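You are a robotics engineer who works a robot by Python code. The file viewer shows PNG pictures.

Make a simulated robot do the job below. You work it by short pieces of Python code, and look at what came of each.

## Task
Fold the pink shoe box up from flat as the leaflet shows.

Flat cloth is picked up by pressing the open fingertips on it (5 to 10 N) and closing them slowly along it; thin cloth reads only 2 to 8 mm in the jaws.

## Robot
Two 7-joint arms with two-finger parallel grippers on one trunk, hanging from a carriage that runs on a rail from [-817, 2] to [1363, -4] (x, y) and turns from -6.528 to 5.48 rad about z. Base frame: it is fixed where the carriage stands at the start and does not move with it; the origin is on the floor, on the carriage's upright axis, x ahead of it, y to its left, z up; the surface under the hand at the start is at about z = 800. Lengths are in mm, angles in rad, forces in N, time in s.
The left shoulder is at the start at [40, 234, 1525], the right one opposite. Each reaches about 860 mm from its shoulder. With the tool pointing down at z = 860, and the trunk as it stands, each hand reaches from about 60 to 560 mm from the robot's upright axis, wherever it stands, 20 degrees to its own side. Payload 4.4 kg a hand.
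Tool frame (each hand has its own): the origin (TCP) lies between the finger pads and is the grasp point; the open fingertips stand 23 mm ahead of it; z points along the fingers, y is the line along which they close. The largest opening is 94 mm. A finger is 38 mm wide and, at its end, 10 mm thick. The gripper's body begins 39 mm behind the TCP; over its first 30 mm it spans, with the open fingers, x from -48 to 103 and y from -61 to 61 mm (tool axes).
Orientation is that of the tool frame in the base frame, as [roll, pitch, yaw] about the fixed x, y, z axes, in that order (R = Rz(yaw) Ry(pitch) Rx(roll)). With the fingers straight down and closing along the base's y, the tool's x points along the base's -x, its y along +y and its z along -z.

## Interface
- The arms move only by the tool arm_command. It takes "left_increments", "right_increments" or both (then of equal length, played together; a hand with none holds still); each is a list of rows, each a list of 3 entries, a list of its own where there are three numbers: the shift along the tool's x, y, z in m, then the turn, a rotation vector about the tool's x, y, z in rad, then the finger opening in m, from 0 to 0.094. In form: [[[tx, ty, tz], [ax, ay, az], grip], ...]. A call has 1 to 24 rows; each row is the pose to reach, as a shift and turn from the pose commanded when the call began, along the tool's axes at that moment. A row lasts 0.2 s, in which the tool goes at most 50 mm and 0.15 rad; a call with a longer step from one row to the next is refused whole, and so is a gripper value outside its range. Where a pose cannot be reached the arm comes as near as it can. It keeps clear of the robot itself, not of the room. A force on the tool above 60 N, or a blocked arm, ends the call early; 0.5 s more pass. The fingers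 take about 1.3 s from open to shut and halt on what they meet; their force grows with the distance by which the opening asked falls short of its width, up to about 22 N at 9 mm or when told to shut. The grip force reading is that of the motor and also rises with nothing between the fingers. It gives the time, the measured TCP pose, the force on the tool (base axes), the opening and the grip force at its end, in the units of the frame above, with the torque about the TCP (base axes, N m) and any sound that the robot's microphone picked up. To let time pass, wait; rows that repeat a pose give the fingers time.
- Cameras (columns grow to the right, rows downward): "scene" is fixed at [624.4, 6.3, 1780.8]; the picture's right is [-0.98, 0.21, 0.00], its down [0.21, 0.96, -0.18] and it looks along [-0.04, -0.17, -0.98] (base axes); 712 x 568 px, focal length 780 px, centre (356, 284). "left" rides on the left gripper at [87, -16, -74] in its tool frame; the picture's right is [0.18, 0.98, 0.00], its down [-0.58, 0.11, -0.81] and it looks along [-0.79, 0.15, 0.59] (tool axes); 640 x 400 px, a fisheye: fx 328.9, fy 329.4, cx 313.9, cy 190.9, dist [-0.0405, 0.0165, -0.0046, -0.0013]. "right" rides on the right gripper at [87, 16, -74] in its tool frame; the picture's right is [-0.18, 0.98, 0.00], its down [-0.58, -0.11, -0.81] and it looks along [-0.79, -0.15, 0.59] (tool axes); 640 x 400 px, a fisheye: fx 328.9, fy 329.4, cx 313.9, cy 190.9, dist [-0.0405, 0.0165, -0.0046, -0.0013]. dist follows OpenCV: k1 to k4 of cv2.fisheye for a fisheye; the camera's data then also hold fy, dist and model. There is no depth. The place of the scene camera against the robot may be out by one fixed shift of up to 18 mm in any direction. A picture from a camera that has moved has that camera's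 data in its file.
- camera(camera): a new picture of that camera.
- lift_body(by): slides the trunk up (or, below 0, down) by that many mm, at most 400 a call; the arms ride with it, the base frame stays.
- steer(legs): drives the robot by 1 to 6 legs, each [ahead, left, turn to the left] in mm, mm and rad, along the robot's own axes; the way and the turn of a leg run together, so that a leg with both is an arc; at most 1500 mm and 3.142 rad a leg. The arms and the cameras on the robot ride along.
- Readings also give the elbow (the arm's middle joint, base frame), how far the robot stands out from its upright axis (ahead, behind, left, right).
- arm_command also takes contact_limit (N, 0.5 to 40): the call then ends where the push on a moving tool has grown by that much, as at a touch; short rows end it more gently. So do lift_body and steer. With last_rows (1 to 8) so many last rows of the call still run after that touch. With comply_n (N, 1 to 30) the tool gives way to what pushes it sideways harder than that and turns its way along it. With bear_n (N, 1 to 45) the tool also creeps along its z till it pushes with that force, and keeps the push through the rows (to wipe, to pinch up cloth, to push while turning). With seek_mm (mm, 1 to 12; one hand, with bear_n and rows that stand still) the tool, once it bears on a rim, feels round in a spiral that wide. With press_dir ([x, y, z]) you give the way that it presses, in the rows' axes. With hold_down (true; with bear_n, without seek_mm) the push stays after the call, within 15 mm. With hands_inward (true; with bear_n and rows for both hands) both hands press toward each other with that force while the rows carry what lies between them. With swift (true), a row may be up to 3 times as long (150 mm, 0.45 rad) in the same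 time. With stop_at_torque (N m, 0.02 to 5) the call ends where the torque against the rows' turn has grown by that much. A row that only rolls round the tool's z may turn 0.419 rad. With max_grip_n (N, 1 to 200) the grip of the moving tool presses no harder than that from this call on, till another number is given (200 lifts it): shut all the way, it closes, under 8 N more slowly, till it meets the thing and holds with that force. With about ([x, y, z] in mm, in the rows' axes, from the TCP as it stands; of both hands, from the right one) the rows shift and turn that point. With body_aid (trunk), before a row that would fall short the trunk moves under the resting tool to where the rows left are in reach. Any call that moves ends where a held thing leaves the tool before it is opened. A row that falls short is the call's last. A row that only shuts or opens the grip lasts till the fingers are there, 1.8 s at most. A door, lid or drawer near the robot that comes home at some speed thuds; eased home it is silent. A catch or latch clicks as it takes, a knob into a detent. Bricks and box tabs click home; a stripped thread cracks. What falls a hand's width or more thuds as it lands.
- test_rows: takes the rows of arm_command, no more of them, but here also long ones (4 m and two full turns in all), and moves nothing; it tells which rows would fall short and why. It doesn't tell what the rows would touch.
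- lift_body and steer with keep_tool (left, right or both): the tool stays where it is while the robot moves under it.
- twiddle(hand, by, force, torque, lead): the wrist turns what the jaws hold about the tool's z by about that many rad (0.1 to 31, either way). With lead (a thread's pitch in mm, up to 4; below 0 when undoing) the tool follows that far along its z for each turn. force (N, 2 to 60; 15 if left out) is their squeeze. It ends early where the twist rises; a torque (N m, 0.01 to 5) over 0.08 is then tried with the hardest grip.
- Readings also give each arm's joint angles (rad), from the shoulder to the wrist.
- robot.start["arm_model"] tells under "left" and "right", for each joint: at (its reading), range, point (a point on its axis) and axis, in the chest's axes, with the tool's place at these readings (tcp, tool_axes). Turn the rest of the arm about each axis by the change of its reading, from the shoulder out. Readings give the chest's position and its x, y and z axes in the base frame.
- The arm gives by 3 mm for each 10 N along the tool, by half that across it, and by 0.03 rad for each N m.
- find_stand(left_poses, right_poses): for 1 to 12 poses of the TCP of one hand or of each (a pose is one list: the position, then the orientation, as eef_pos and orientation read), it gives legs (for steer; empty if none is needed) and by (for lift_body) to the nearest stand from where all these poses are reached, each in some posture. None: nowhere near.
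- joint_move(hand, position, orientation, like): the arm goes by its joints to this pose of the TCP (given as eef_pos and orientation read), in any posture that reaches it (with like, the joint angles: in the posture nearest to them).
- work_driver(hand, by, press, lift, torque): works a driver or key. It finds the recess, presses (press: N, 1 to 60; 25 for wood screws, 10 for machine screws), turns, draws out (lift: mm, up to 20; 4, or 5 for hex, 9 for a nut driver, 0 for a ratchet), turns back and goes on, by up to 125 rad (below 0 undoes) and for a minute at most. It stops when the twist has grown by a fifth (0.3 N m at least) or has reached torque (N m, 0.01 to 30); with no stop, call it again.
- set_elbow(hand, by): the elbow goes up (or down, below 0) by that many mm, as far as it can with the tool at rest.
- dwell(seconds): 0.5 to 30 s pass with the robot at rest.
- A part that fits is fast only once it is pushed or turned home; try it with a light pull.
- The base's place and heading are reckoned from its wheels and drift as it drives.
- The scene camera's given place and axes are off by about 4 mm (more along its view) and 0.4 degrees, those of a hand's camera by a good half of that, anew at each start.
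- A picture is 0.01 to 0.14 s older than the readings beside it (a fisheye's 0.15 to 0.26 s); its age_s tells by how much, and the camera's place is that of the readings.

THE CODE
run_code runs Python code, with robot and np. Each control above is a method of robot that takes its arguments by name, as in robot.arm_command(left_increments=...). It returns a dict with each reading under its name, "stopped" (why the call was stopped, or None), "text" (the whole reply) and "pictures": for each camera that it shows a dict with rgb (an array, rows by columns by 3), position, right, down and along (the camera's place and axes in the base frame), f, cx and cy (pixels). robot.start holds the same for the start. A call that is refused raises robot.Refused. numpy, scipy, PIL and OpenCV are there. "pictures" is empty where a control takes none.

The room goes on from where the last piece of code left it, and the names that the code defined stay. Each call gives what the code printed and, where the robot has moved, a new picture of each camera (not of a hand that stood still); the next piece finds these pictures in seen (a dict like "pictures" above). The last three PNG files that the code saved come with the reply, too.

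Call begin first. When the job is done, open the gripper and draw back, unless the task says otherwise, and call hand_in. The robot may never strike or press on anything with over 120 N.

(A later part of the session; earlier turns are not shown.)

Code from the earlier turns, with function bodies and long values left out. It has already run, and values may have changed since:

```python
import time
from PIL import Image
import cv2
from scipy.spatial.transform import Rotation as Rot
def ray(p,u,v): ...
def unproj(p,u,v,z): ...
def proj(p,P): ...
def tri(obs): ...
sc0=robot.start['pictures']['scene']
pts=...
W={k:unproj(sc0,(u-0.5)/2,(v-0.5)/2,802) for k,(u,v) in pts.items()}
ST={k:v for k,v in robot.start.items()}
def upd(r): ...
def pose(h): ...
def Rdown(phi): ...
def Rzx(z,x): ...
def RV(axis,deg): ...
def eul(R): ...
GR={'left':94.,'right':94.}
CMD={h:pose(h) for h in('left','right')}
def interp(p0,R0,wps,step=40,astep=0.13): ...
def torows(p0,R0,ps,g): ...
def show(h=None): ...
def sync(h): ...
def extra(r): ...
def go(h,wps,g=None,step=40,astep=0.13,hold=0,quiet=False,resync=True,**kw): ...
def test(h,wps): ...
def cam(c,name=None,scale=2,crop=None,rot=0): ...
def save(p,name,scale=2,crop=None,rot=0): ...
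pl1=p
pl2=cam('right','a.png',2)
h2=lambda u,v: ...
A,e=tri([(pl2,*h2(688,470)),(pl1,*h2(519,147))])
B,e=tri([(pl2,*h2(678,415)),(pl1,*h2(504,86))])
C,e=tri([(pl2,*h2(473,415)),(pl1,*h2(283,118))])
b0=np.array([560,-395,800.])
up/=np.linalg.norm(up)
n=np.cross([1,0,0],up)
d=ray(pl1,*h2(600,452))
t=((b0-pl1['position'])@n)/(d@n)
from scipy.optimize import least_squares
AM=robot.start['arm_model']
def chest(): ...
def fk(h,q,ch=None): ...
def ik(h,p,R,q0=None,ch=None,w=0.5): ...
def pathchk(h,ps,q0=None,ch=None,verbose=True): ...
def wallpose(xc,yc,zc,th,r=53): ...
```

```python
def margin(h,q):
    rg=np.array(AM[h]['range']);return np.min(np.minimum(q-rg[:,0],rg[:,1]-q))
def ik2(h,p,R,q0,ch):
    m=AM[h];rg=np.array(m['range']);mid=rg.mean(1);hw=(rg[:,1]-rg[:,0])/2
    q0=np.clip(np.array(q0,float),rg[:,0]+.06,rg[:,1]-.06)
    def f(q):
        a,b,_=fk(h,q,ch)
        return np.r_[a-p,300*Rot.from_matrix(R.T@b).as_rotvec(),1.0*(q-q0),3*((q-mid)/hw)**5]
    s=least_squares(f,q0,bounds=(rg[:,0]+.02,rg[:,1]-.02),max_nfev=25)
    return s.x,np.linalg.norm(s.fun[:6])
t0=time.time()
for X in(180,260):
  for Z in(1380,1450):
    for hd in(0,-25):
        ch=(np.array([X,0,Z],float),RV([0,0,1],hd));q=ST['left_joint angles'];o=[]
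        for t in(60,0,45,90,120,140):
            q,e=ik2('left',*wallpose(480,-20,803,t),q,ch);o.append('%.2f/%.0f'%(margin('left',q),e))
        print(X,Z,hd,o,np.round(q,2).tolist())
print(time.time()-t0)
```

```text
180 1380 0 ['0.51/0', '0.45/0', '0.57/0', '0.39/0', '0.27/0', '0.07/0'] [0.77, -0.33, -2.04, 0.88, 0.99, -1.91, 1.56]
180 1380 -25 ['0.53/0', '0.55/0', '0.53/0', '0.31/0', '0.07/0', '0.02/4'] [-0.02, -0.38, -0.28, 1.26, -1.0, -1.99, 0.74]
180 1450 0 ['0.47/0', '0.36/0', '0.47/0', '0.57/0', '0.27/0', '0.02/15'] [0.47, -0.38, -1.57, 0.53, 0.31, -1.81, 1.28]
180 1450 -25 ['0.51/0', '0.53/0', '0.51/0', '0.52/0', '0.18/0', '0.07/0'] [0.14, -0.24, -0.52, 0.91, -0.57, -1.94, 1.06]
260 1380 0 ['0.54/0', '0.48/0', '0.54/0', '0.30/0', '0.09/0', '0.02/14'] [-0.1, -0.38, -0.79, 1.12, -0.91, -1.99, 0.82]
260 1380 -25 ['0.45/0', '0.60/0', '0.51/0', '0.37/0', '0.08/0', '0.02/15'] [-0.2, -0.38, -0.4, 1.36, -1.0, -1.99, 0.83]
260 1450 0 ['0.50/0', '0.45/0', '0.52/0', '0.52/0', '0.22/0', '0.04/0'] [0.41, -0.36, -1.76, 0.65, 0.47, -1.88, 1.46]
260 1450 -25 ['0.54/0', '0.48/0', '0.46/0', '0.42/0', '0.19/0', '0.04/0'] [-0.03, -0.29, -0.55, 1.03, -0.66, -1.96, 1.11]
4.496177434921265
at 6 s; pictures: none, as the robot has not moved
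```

```python
r=upd(robot.steer(legs=[[170,0,0]]));print(r['stopped'],extra(r))
r=upd(robot.lift_body(by=-105));print(r['stopped'],extra(r))
show();print(ST['robot x, y, heading'],ST['chest position'],ST['chest axes'])
```

```text
None 
None 
left p [675.8 109.6 935.7] z [0.0, 0.0, -1.0] x [-1.0, 0.0, -0.0] F [0.1, 0.2, -1.0] T [-0.03, 0.04, 0.03] w 93.7 gf 0.0 q [0.34, -0.084, -0.243, 1.367, 0.003, -1.717, 0.257] elb [360.2, 193.5, 1083.2]
right p [ 637.  -170.7  952.9] z [0.01, 0.0, -1.0] x [-0.17, 0.99, 0.0] F [-0.8, -0.4, 0.5] T [0.02, 0.0, -0.01] w 94.2 gf 0.0 q [0.599, 0.534, -1.035, 1.613, 0.771, -1.518, 2.265] elb [404.7, -401.6, 1151.4]
[163.2, -2.5, -0.007] [166.1, -0.1, 1420.6] [[1.0, -0.0037, 0.0002], [0.0037, 1.0, 0.0], [-0.0002, 0.0, 1.0]]
at 9 s; pictures: scene, right, left
```

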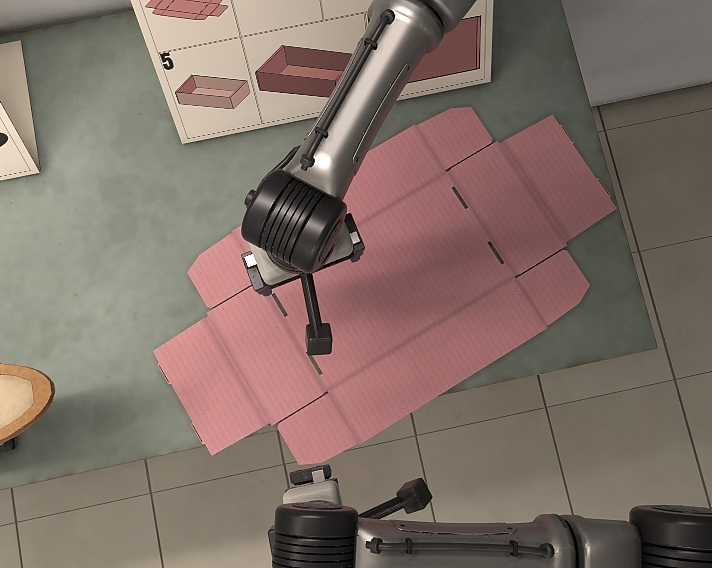

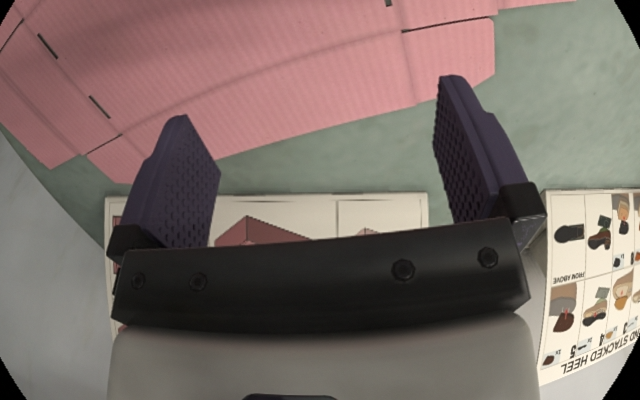

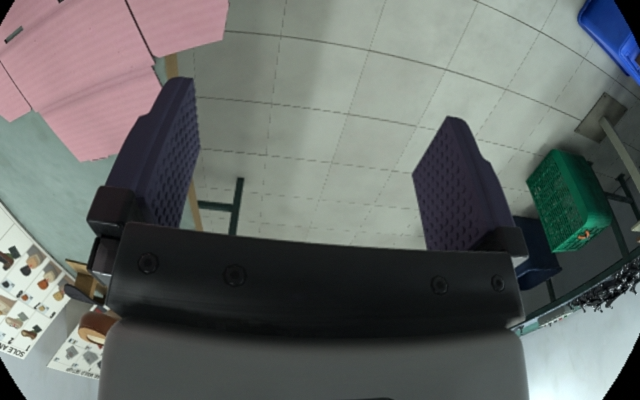

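```python
RL=RV([1,0,0],-35)@Rdown(90)
test('left',(np.array([620,130,900.]),RL))
go('left',(np.array([620,130,900.]),RL))
go('right',[(np.array([690,-315,900.]),Rdown(90)),(np.array([690,-315,850.]),Rdown(90))],g=0,hold=4)
go('right',(np.array([690,-315,805.]),Rdown(90)),step=3,contact_limit=3)
pL=cam('left','a.png',2,rot=180)
```

```text
every row is in reach
note: left joints allow a turn about the tool's z of: [1.92, -2.793]
left p [617.8 130.3 899.1] z [-0.0, -0.57, -0.82] x [-0.0, 0.82, -0.57] F [0.2, -1.1, -1.1] T [-0.01, 0.0, 0.02] w 93.7 gf 0.1 q [0.213, 0.281, -0.41, 1.445, 0.922, -1.344, -1.292] elb [313.2, 327.1, 1074.9]
note: right joints allow a turn about the tool's z of: [2.094, -5.061]
right p [ 690.5 -313.5  852.1] z [-0.0, 0.0, -1.0] x [0.0, 1.0, 0.0] F [-0.2, 0.7, -0.4] T [0.01, -0.02, -0.03] w 0.0 gf 17.0 q [0.595, 0.527, -0.944, 1.04, 0.853, -1.194, 1.955] elb [406.1, -401.5, 1154.3]
STOP stopped in row 11 (right hand): the force on the tool changed by as much as was asked; the commanded pose now lies on the row's line, as far along as the tool got | right joints allow a turn about the tool's z of: [1.222, -5.061] | stopped in row 11 (right hand): the force on the tool changed by as much as was asked; the commanded pose now lies on the row's line, as far along as the tool got
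right p [ 690.1 -316.3  824.2] z [-0.0, 0.0, -1.0] x [0.0, 1.0, 0.0] F [-0.5, -0.6, 0.1] T [-0.02, 0.04, 0.01] w 0.0 gf 17.3 q [0.595, 0.468, -0.939, 0.901, 0.846, -1.122, 1.89] elb [413.9, -381.1, 1145.8]
at 18 s; pictures: scene, right, left, a.png
```

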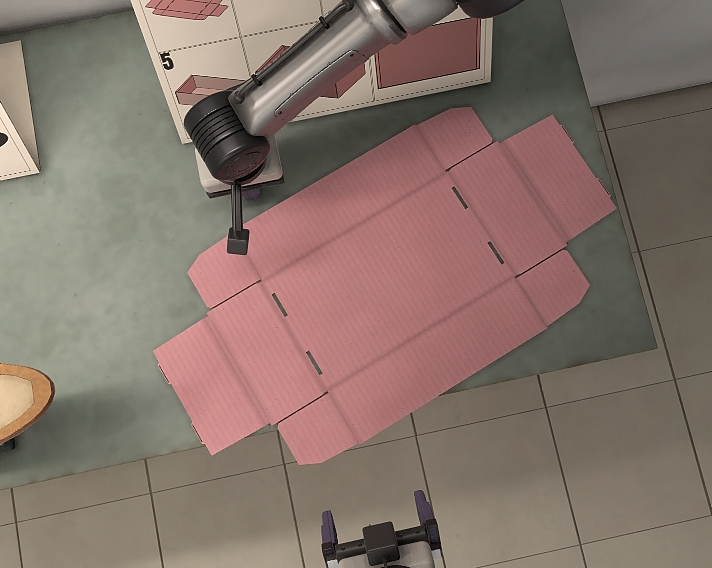

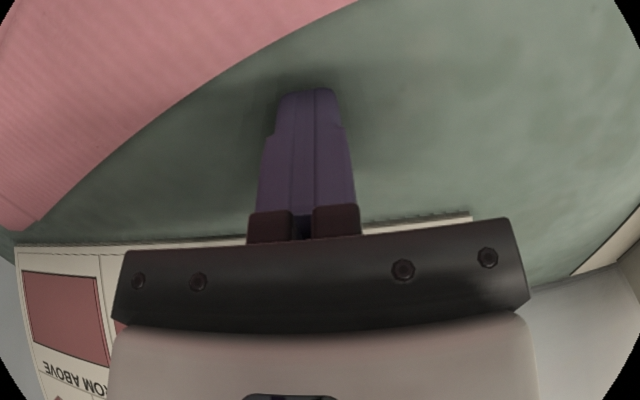

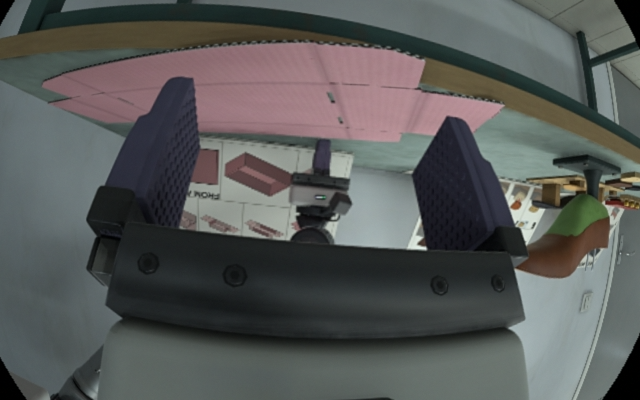

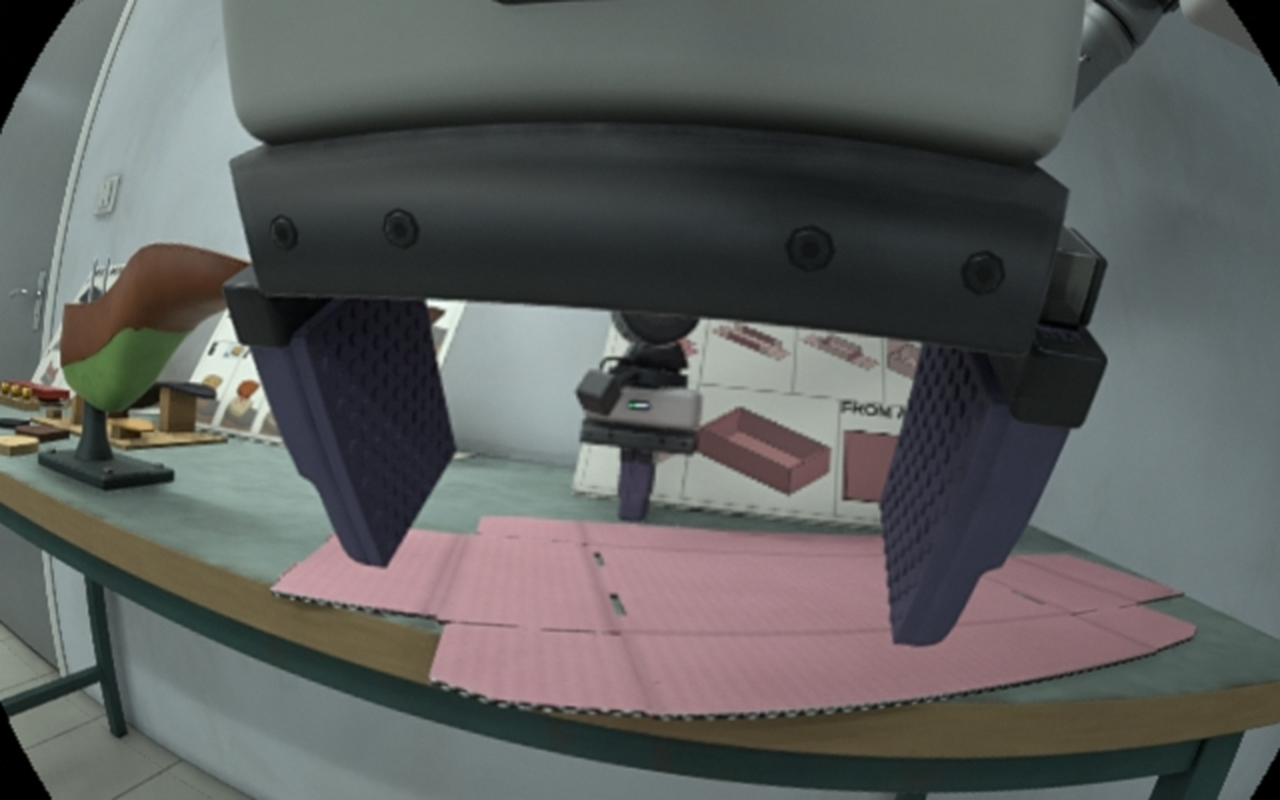

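```python
go('right',[(np.array([690,-315,900.]),Rdown(90)),(np.array([560,-230,960.]),RV([1,0,0],25)@Rdown(95))],g=94,hold=2)
pr1=cam('right','a.png',2)
sc1=cam('scene','b.png',2)
```

```text
note: right joints allow a turn about the tool's z of: [1.745, -5.236]
right p [ 558.3 -232.3  958.7] z [-0.0, 0.42, -0.91] x [-0.09, 0.9, 0.42] F [-0.2, 0.5, 0.7] T [-0.01, 0.01, 0.01] w 93.7 gf 0.1 q [0.284, 0.813, -0.777, 1.824, 1.124, -1.189, 2.1] elb [302.4, -490.1, 1165.8]
at 20 s; pictures: scene, right, a.png, b.png
```

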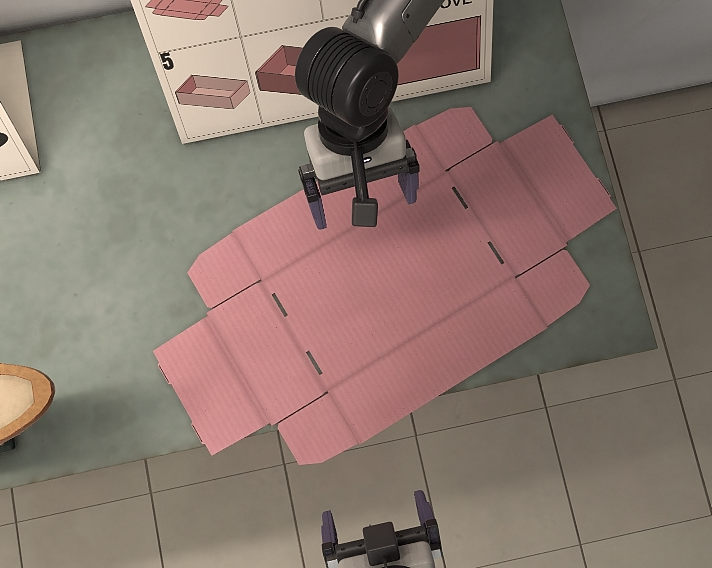

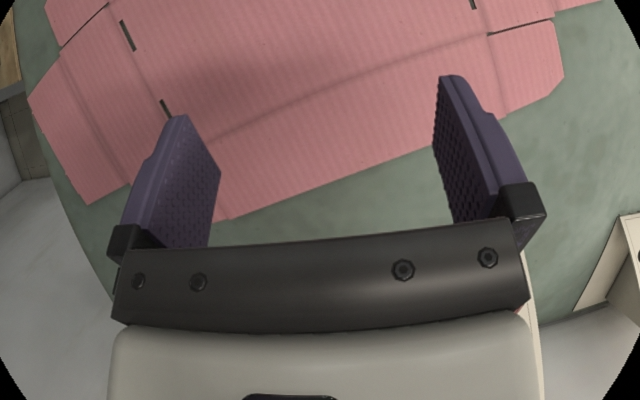

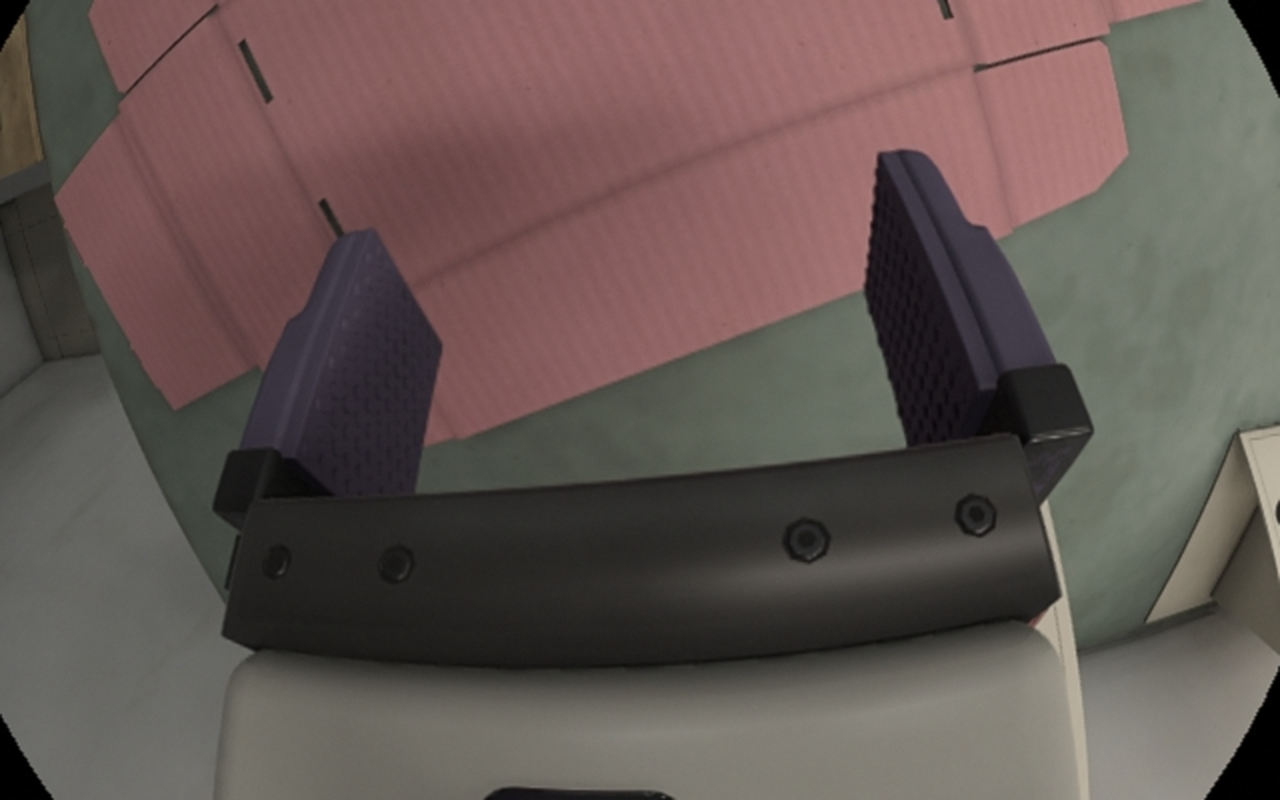

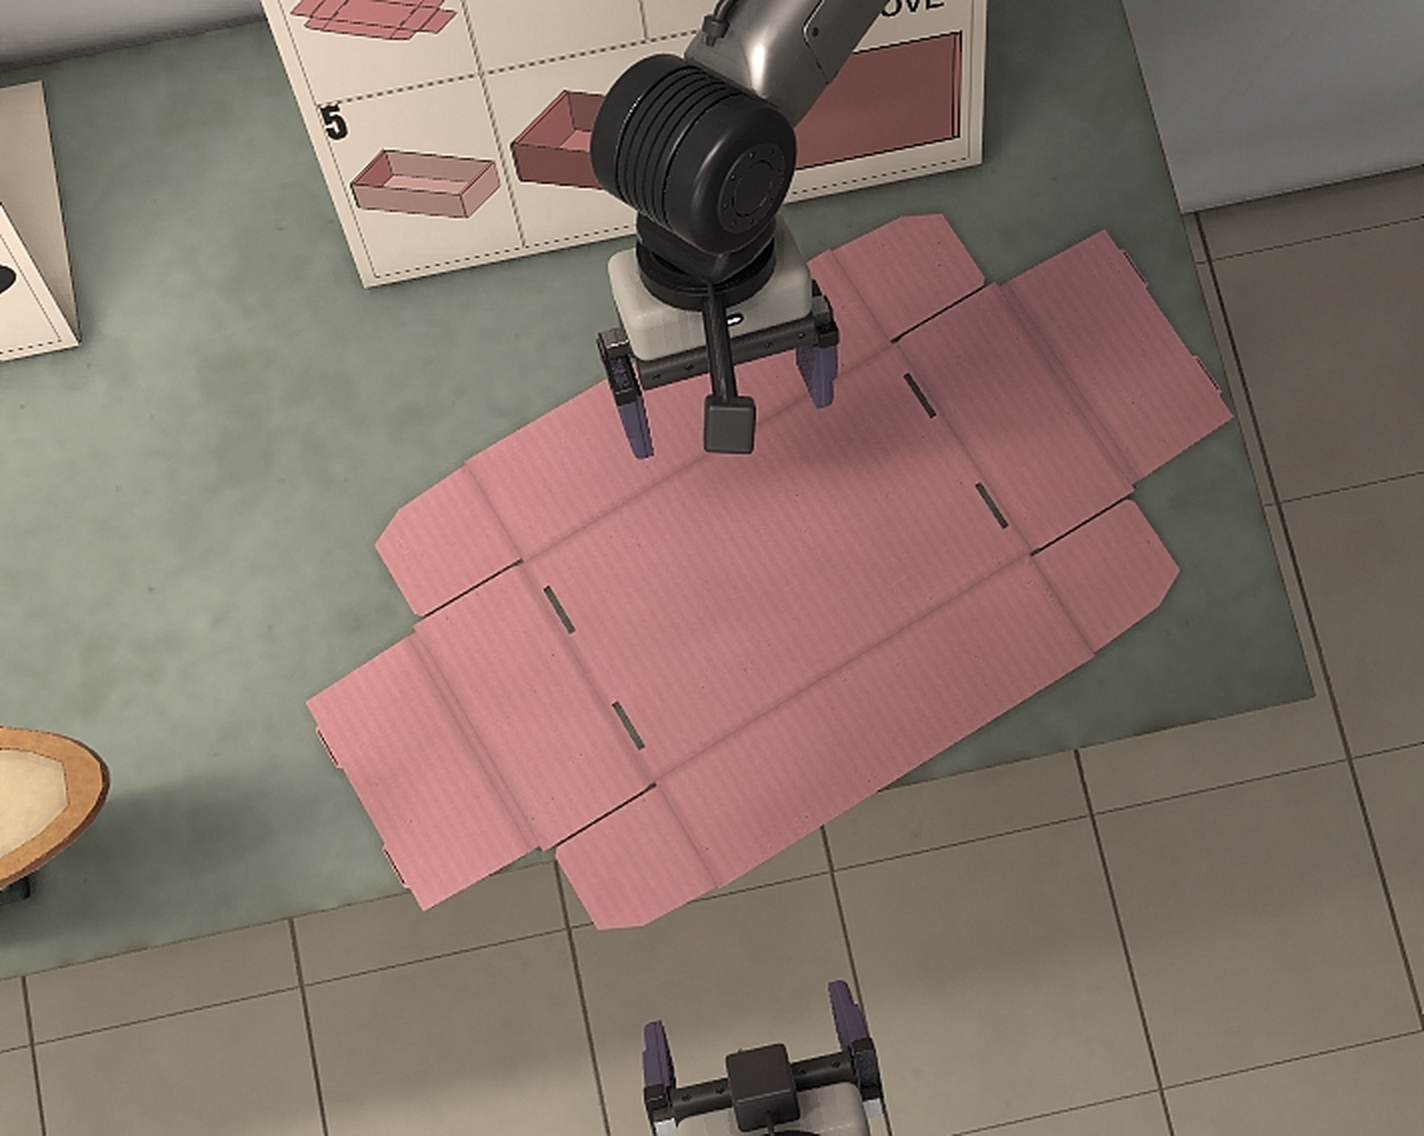

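```python
for k,uv in {'base_far_L':(975,69),'base_near_R':(218,7),'endR_far':(177,409),'endR_near':(55,198),'earFL1':(1128,154),'farwall_R':(461,438),'farwall_L':(1012,233),'slot2a':(269,100),'slot2b':(242,41),'slot1b':(322,201),'slot3a':(949,17)}.items():
    X=unproj(pr1,*h2(*uv),803);print(k,X,X-unproj(sc0,*h2(*pts[k]),803))
print('left cam')
for k,uv in {'endL_near':(272,592),'earNL1':(443,622),'earNL2':(430,680),'earNR1':(1195,632),'endR_near':(1183,594),'slot4a':(613,594),'slot4b':(622,615),'slot3a':(596,552),'slot3b':(603,566)}.items():
    u,v=h2(*uv);u=639-u;v=399-v
    X=unproj(pL,u,v,803);print(k,X,X-unproj(sc0,*h2(*pts[k]),803))
for h,uvs in(('right',[(645,457),(824,406)]),('left',[(655,1022),(838,982)])):
    p,R=pose(h)
    for sgn in(1,-1):
        P=p+R@np.array([17,sgn*51,23]);
        uv=min(uvs,key=lambda a:np.linalg.norm(proj(sc1,P)[0]-h2(*a)))
        print(h,P,P-unproj(sc1,*h2(*uv),P[2]))
```

```text
base_far_L [ 701.2 -188.1  803. ] [-4.5  5.7  0. ]
base_near_R [ 377.8 -122.8  803. ] [-9.6  8.4  0. ]
endR_far [ 276.3 -327.5  803. ] [-10.1   4.5   0. ]
endR_near [ 224.1 -184.   803. ] [-14.    7.6   0. ]
earFL1 [ 792.2 -218.3  803. ] [-3.3  5.3  0. ]
farwall_R [ 460.  -352.5  803. ] [-5.6  3.5  0. ]
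farwall_L [ 724.7 -260.7  803. ] [-3.5  4.2  0. ]
slot2a [ 399.4 -174.7  803. ] [-9.8  6.5  0. ]
slot2b [ 389.3 -143.5  803. ] [-10.1   8.2   0. ]
slot1b [ 417.5 -226.2  803. ] [-9.9  5.8  0. ]
slot3a [ 689.3 -166.7  803. ] [-4.2  6.7  0. ]
left cam
endL_near [799.9  21.  803. ] [-5.3 13.8  0. ]
earNL1 [719.2  -0.4 803. ] [ 0.2 12.3  0. ]
earNL2 [698.1  53.7 803. ] [-3.8 13.5  0. ]
earNR1 [296.8 -84.  803. ] [-0.5 16.7  0. ]
endR_near [ 230.  -184.1  803. ] [-8.   7.5  0. ]
slot4a [661.6 -84.3 803. ] [-3.6  7.6  0. ]
slot4b [650.7 -53.7 803. ] [-4.7  8.2  0. ]
slot3a [ 690.7 -167.5  803. ] [-2.8  5.8  0. ]
slot3b [ 678.8 -136.2  803. ] [-4.6  6.2  0. ]
right [ 607.5 -203.   946.8] [-9.2  4.3  0. ]
right [ 505.9 -211.5  943. ] [-7.6  4.6  0. ]
left [668.7 131.  870.4] [-7.7 35.9  0. ]
left [566.7 130.9 870.7] [-4.  35.6  0. ]
at 20 s; pictures: none, as the robot has not moved
```

```python
OFF=np.array([-5.5,8,12.])
def fix(p):
    if p.get('model')!='fisheye' and not p.get('fixed'):
        p=dict(p);p['position']=np.array(p['position'])+OFF;p['fixed']=True
    return p
def cam(c,name=None,scale=2,crop=None,rot=0):
    r=robot.camera(camera=c);p=fix(r['pictures'][c])
    if name: save(p,name,scale,crop,rot)
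    return p
def rect(p,o,ex,ey,xr,yr,s=2,grid=20,name=None):
    xs=np.arange(xr[0],xr[1],1/s);ys=np.arange(yr[1],yr[0],-1/s)
    X,Y=np.meshgrid(xs,ys);P=np.array(o)+X.reshape(-1,1)*np.array(ex)+Y.reshape(-1,1)*np.array(ey)
    uv=proj(p,P).reshape(X.shape+(2,)).astype(np.float32)
    im=cv2.remap(p['rgb'],uv[...,0],uv[...,1],cv2.INTER_CUBIC)
    if grid:
        for x in range(int(np.ceil(xr[0]/grid))*grid,int(xr[1]),grid):
            u=int(round((x-xr[0])*s));cv2.line(im,(u,0),(u,8),(0,255,255),1);cv2.putText(im,str(x),(u-10,20),0,.35,(0,255,255),1)
        for y in range(int(np.ceil(yr[0]/grid))*grid,int(yr[1]),grid):
            v=int(round((yr[1]-y)*s));cv2.line(im,(0,v),(8,v),(0,255,255),1);cv2.putText(im,str(y),(10,v+4),0,.35,(0,255,255),1)
    if name: Image.fromarray(im).save(name)
    return im
sc0f=fix(sc0)
W={k:unproj(sc0f,*h2(u,v),803) for k,(u,v) in pts.items()}
c=np.mean([W[k] for k in ['base_far_R','base_far_L','base_near_L','base_near_R']],0)
ex=(W['endL_far']-W['endR_far']+W['endL_near']-W['endR_near']);ex/=np.linalg.norm(ex);ey=np.array([-ex[1],ex[0],0])
print(c,np.degrees(np.arctan2(ex[1],ex[0])),W['table_corner'],W['table_edge'],W['leaf_R'],W['leaf_L'])
rect(sc0f,c,ex,ey,(100,320),(-170,170),s=4,name='a.png')
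rect(sc0f,c,ex,ey,(-320,-100),(-170,170),s=4,name='b.png')
```

```text
[ 539.7 -156.3  803. ] 19.318904891886387 [226.4   2.2 803. ] [1064.4    1.   803. ] [ 346.  -391.8  803. ] [ 768.  -391.4  803. ]
at 20 s; pictures: a.png, b.png
```

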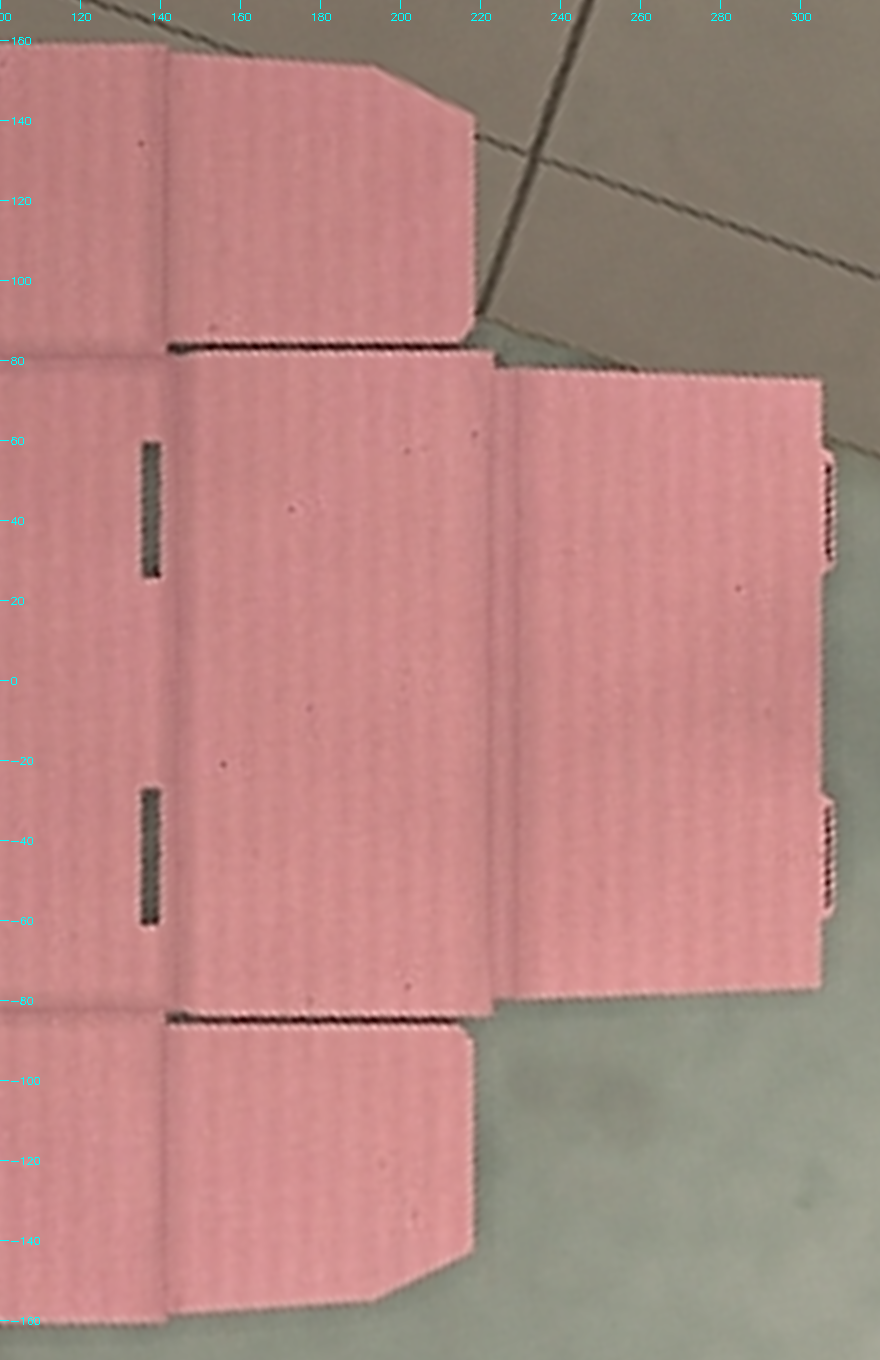

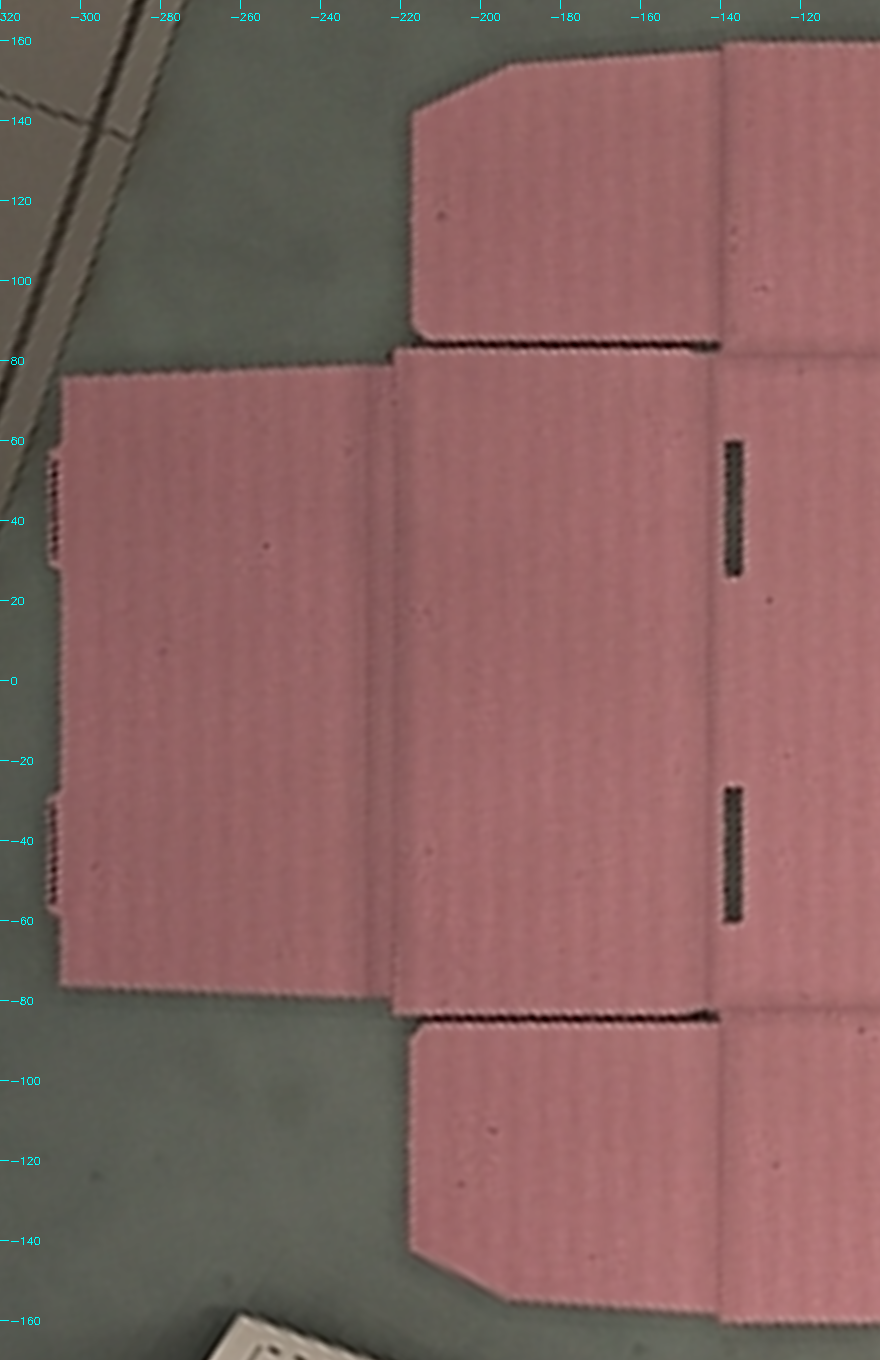

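```python
LY=81.7;LXE=140.5;LX=143.5;HW=78.3;HO=78.5;SP=6.5;HI=76.5
# box state: x,y,yaw ; A (+y wall), B (-y wall); ears Ap,Am,Bp,Bm ; ends p (+x), m (-x): outer, spine, inner
BX=dict(x=539.9,y=-156.6,yaw=19.3,z=802.,A=0,B=0,Ap=0,Am=0,Bp=0,Bm=0,po=0,ps=0,pi=0,mo=0,ms=0,mi=0)
def panels(b):
    Rb=RV([0,0,1],b['yaw']);o=np.array([b['x'],b['y'],b['z']]);P={}
    P['base']=np.array([[LX,LY,0],[-LX,LY,0],[-LX,-LY,0],[LX,-LY,0]])
    for sx in(1,-1):
        for sy in(1,-1):
            P['slot%d%d'%(sx,sy)]=np.array([[sx*135,sy*26.5,0],[sx*139.5,sy*26.5,0],[sx*139.5,sy*60,0],[sx*135,sy*60,0]])
    for n,sy in(('A',1),('B',-1)):
        a=np.radians(b[n]);u=np.array([0,sy*np.cos(a),np.sin(a)]);nn=np.array([0,-sy*np.sin(a),np.cos(a)]);h0=np.array([0,sy*LY,0]);X=np.array([1.,0,0])
        P[n]=np.array([h0+X*LXE,h0+X*LXE+u*HW,h0-X*LXE+u*HW,h0-X*LXE])
        for m,sx in(('p',1),('m',-1)):
            e=np.radians(b[n+m]);d=sx*X*np.cos(e)+nn*np.sin(e);h=h0+sx*X*LXE
            P[n+m]=np.array([h+d*s+u*t for s,t in[(0,3.8),(73,3.8),(77,8),(77,60.5),(53,72.5),(0,76)]])
    for m,sx in(('p',1),('m',-1)):
        h=np.array([sx*LX,0,0.]);Y=np.array([0,1.,0]);a=0
        for k,L,w0,w1 in(('o',HO,83,83),('s',SP,79.5,79.5),('i',HI,79.3,76)):
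            a+=np.radians(b[m+k]);u=np.array([sx*np.cos(a),0,np.sin(a)]);h1=h+u*L
            P[m+k]=np.array([h+Y*w0,h1+Y*w1,h1-Y*w1,h-Y*w0]);h=h1
    return {k:o+v@Rb.T for k,v in P.items()}
def b2w(v,b=None):
    b=b or BX;return np.array([b['x'],b['y'],b['z']])+RV([0,0,1],b['yaw'])@np.array(v,float)
def Rb(b=None): return RV([0,0,1],(b or BX)['yaw'])
def overlay(p,name,b=None,scale=2,crop=None,rot=0):
    im=cv2.resize(p['rgb'],None,fx=scale,fy=scale,interpolation=cv2.INTER_CUBIC).copy()
    for k,v in panels(b or BX).items():
        for i in range(len(v)):
            a,c_=v[i],v[(i+1)%len(v)];n=max(2,int(np.linalg.norm(a-c_)/5))
            uv=(proj(p,np.linspace(a,c_,n))+.5)*scale-.5
            for q in uv:
                if np.all(np.abs(q)<5000): cv2.circle(im,(int(round(q[0])),int(round(q[1]))),1,(0,255,255),-1)
    I=Image.fromarray(im)
    if crop: I=I.crop([int(x*scale) for x in crop])
    if rot: I=I.rotate(rot,expand=True)
    I.save(name)
go('right',[(np.array([540,-157,880.]),Rdown(109.3)),(np.array([540,-157,836.]),Rdown(109.3))],step=25,hold=2)
go('right',(np.array([540,-157,815.]),Rdown(109.3)),step=2,contact_limit=3)
```

```text
note: right joints allow a turn about the tool's z of: [1.745, -5.934]
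right p [ 540.8 -152.9  837. ] z [-0.0, 0.0, -1.0] x [-0.33, 0.94, 0.0] F [0.1, 0.0, 0.1] T [0.03, 0.02, 0.01] w 93.7 gf 0.1 q [0.368, 0.492, -1.101, 1.546, 0.567, -1.319, 2.157] elb [343.1, -389.7, 1107.6]
STOP stopped in row 8 (right hand): the force on the tool changed by as much as was asked; the commanded pose now lies on the row's line, as far along as the tool got | right joints allow a turn about the tool's z of: [1.745, -5.934] | stopped in row 8 (right hand): the force on the tool changed by as much as was asked; the commanded pose now lies on the row's line, as far along as the tool got
right p [ 540.1 -155.   825.6] z [-0.0, 0.0, -1.0] x [-0.33, 0.94, 0.0] F [-0.4, 0.1, 0.6] T [0.02, -0.02, -0.02] w 93.7 gf 0.1 q [0.361, 0.485, -1.1, 1.51, 0.562, -1.288, 2.142] elb [336.6, -385.8, 1105.3]
at 24 s; pictures: scene, right
```

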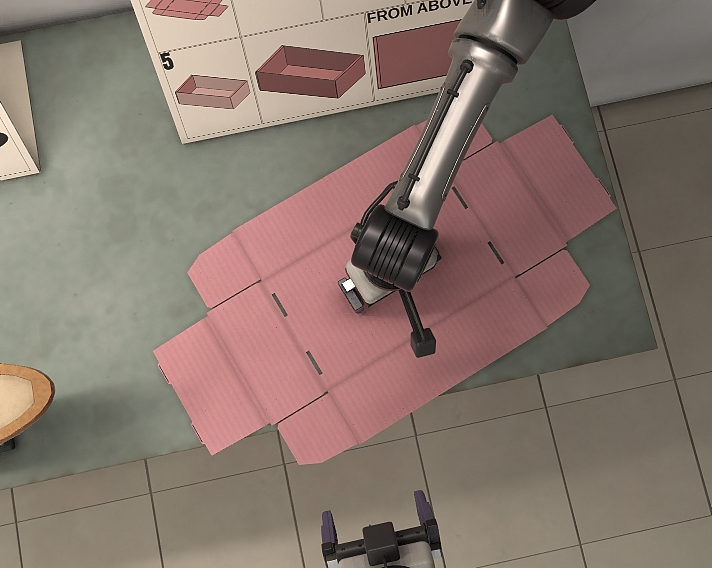

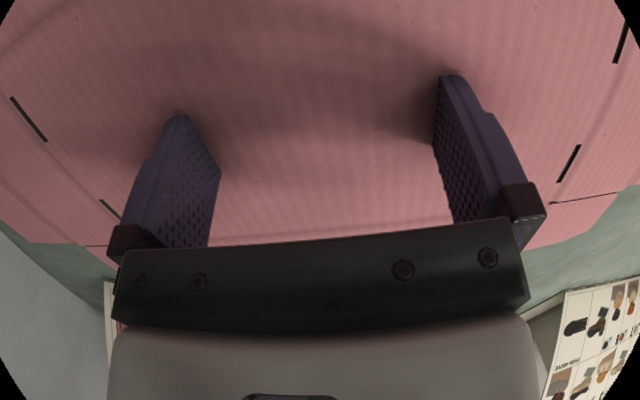

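```python
import re
def blend(h,k=0.35):
    p,R=pose(h);p0,R0=CMD[h]
    if np.linalg.norm(ST[h+'_ft_force'])<1.5:
        if np.linalg.norm(p-p0)>6: k=1
        CMD[h]=(p0+k*(p-p0),R0@Rot.from_rotvec(k*Rot.from_matrix(R0.T@R).as_rotvec()).as_matrix())
def extra(r):
    ls=[l for l in r['text'].split('\n') if not any(l.startswith(s) for s in('clock','left_','right_','trunk travel','robot x','stands out','chest','left joints allow','right joints allow','stopped in'))]
    return ' | '.join(l for l in ls if l.strip())
def go(h,wps,g=None,step=40,astep=0.13,hold=0,quiet=False,bl=True,**kw):
    if isinstance(wps,tuple): wps=[wps]
    if g is not None: GR[h]=g
    if bl: blend(h)
    p0,R0=CMD[h]
    ps=interp(p0,R0,[(p,R0 if R is None else R) for p,R in wps],step,astep)
    ps+= [ps[-1]]*hold
    r=None
    while ps:
        ch,ps=ps[:24],ps[24:]
        p0,R0=CMD[h]
        r=upd(robot.arm_command(**{h+'_increments':torows(p0,R0,ch,GR[h])},**kw))
        CMD[h]=ch[-1]
        e=extra(r)
        if r['stopped']:
            print('STOP',r['stopped'][:110],'|',e);sync(h);break
        if 'bear_n' in kw: sync(h)
        if e: print('note:',e)
    if not quiet: show(h)
    return r
sync('right')
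p,R=pose('right')
go('right',(p,R),bear_n=6,hold=4)
p,R=CMD['right']
go('right',(np.array([490,-91,p[2]]),Rdown(90)),step=6,astep=0.03,bear_n=6,hold=2)
BX.update(x=490,y=-92.5,yaw=0)
overlay(cam('scene'),'a.png')
```

```text
right p [ 540.1 -155.   825.5] z [-0.0, 0.0, -1.0] x [-0.33, 0.94, 0.0] F [-2.1, -0.5, 4.8] T [0.02, 0.03, 0.02] w 93.6 gf 0.1 q [0.36, 0.485, -1.1, 1.51, 0.562, -1.288, 2.142] elb [336.6, -385.8, 1105.3]
right p [490.4 -92.  825.6] z [0.0, 0.0, -1.0] x [-0.01, 1.0, 0.0] F [0.9, -1.8, 3.3] T [0.03, 0.0, 0.01] w 93.7 gf 0.1 q [0.227, 0.367, -1.042, 1.581, 0.386, -1.391, 2.527] elb [296.7, -345.1, 1074.6]
at 29 s; pictures: scene, right, a.png
```

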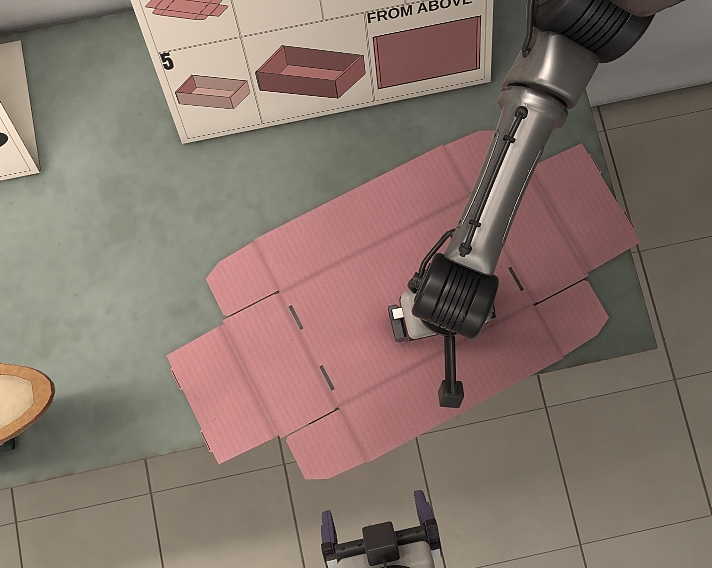

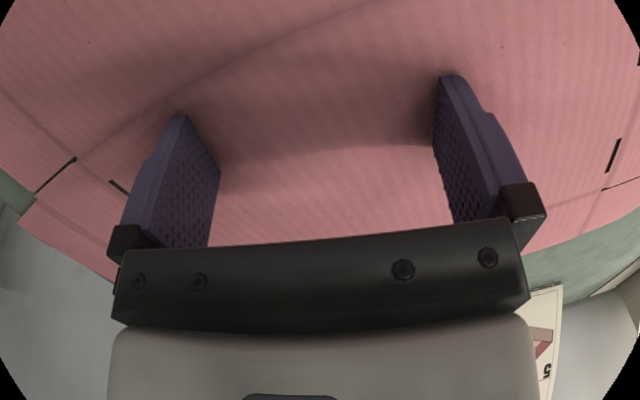

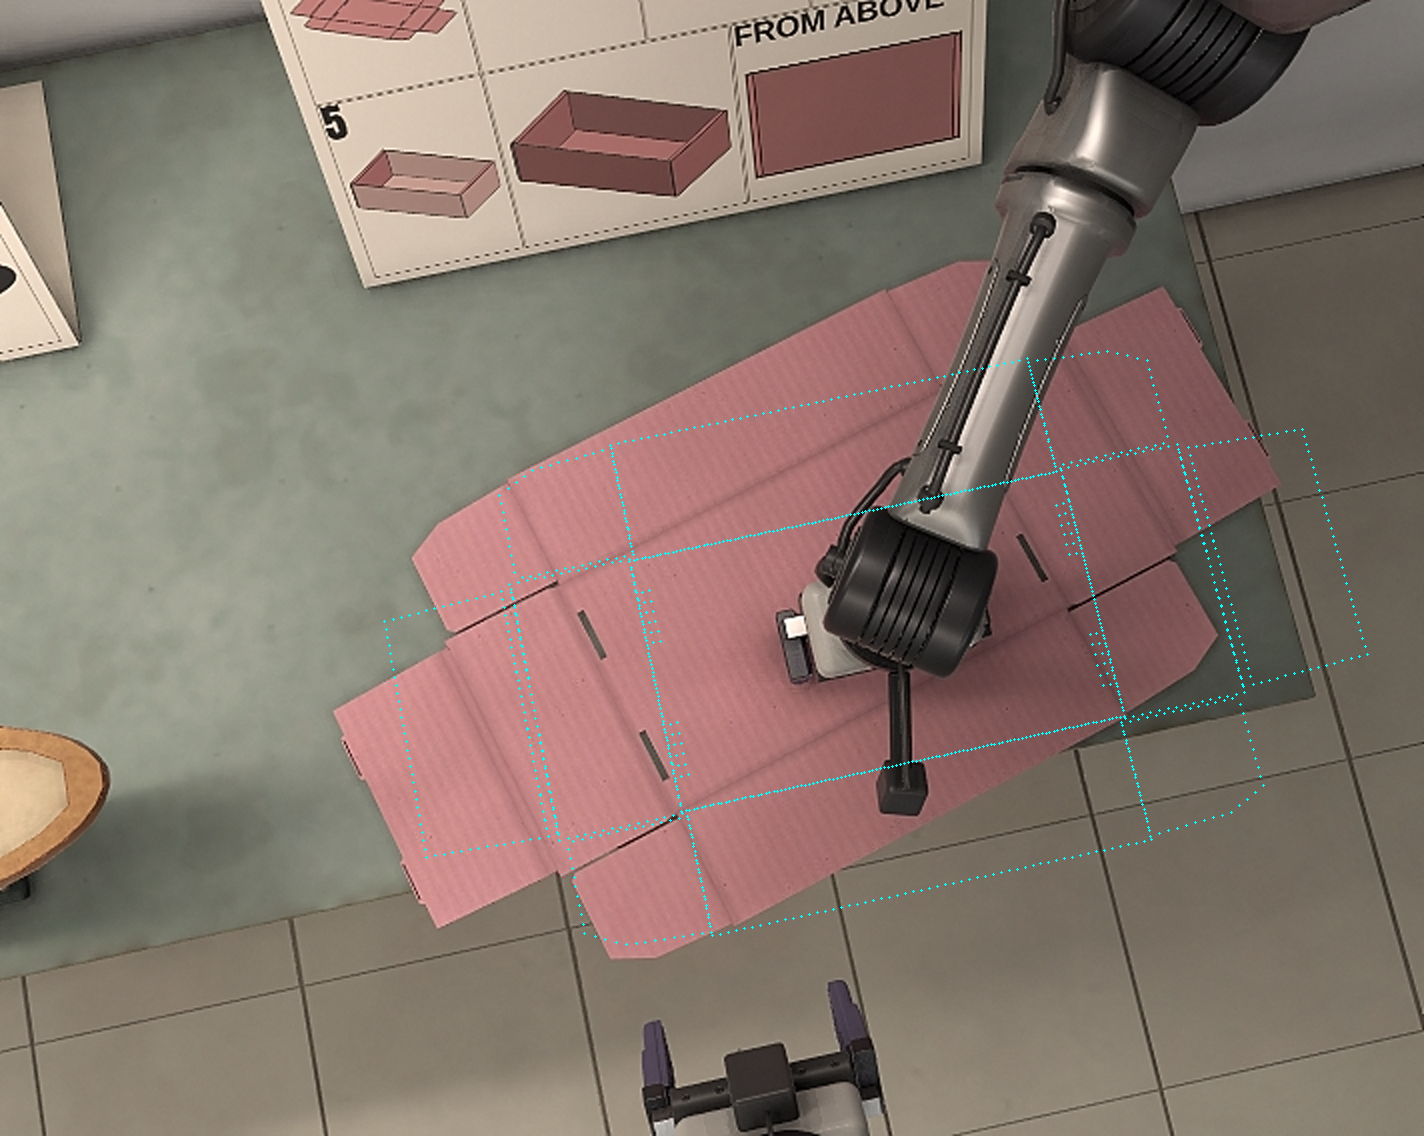

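```python
def pinkedge(p):
    im=cv2.GaussianBlur(p['rgb'].astype(np.float32),(0,0),0.6)
    s=(im[...,0]-im[...,1])/(im.sum(-1)/3+12)
    ok=(im[...,2]>im[...,1]*0.88)
    s=np.where(ok,s,np.minimum(s,0.1))
    S=cv2.resize(s,None,fx=3,fy=3,interpolation=cv2.INTER_LINEAR)
    m=(S>0.19).astype(np.uint8)
    cs,_=cv2.findContours(m,cv2.RETR_LIST,cv2.CHAIN_APPROX_NONE)
    E=np.concatenate([c[::4,0,:] for c in cs if len(c)>40]).astype(float)
    return (E+.5)/3-.5
def segs(p,b):
    A=[];B=[];n=6 if p.get('model')=='fisheye' else 1
    for k,v in panels(b).items():
        w=np.roll(v,-1,0)
        for i in range(n): A.append(v+(w-v)*i/n);B.append(v+(w-v)*(i+1)/n)
    return proj(p,np.concatenate(A)),proj(p,np.concatenate(B))
def edist(E,A,B):
    d=B-A;t=np.clip(((E[:,None]-A)*d).sum(-1)/np.maximum((d*d).sum(-1),1e-9),0,1)
    return np.sqrt((((A+t[...,None]*d)-E[:,None])**2).sum(-1).min(1))
def fit(ps,keys=('x','y','yaw'),b=None,scales=(12,4,1.2),apply=True,pr=True):
    b=dict(b or BX);ps=ps if isinstance(ps,list) else [ps];Es=[pinkedge(p) for p in ps]
    for fs in scales:
        E2=[E[edist(E,*segs(p,b))<fs*4+3] for E,p in zip(Es,ps)]
        def f(x):
            bb=dict(b);bb.update(zip(keys,x))
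            return np.concatenate([edist(E,*segs(p,bb)) for E,p in zip(E2,ps)])
        s=least_squares(f,[b[k] for k in keys],loss='cauchy',f_scale=fs,max_nfev=30,diff_step=None)
        b.update(zip(keys,map(float,s.x)))
    if pr: print({k:round(b[k],1) for k in keys},'inl',int((s.fun<1.5).sum()),'/',len(s.fun))
    if apply: BX.update(b)
    return b
p,R=CMD['right']
go('right',(np.array([430,-230,930.]),Rdown(120)),step=25)
BX.update(x=515,y=-130,yaw=14)
sc=cam('scene');fit(sc);overlay(sc,'a.png')
```

```text
right p [ 428.4 -228.9  929.3] z [0.0, 0.0, -1.0] x [-0.5, 0.87, -0.0] F [0.2, -0.3, -0.1] T [-0.03, -0.02, -0.01] w 93.7 gf 0.0 q [0.188, 0.874, -1.063, 2.124, 0.564, -1.419, 2.149] elb [270.3, -506.3, 1166.0]
{'x': 522.9, 'y': -126.9, 'yaw': 15.6} inl 946 / 1141
at 31 s; pictures: scene, right, a.png
```

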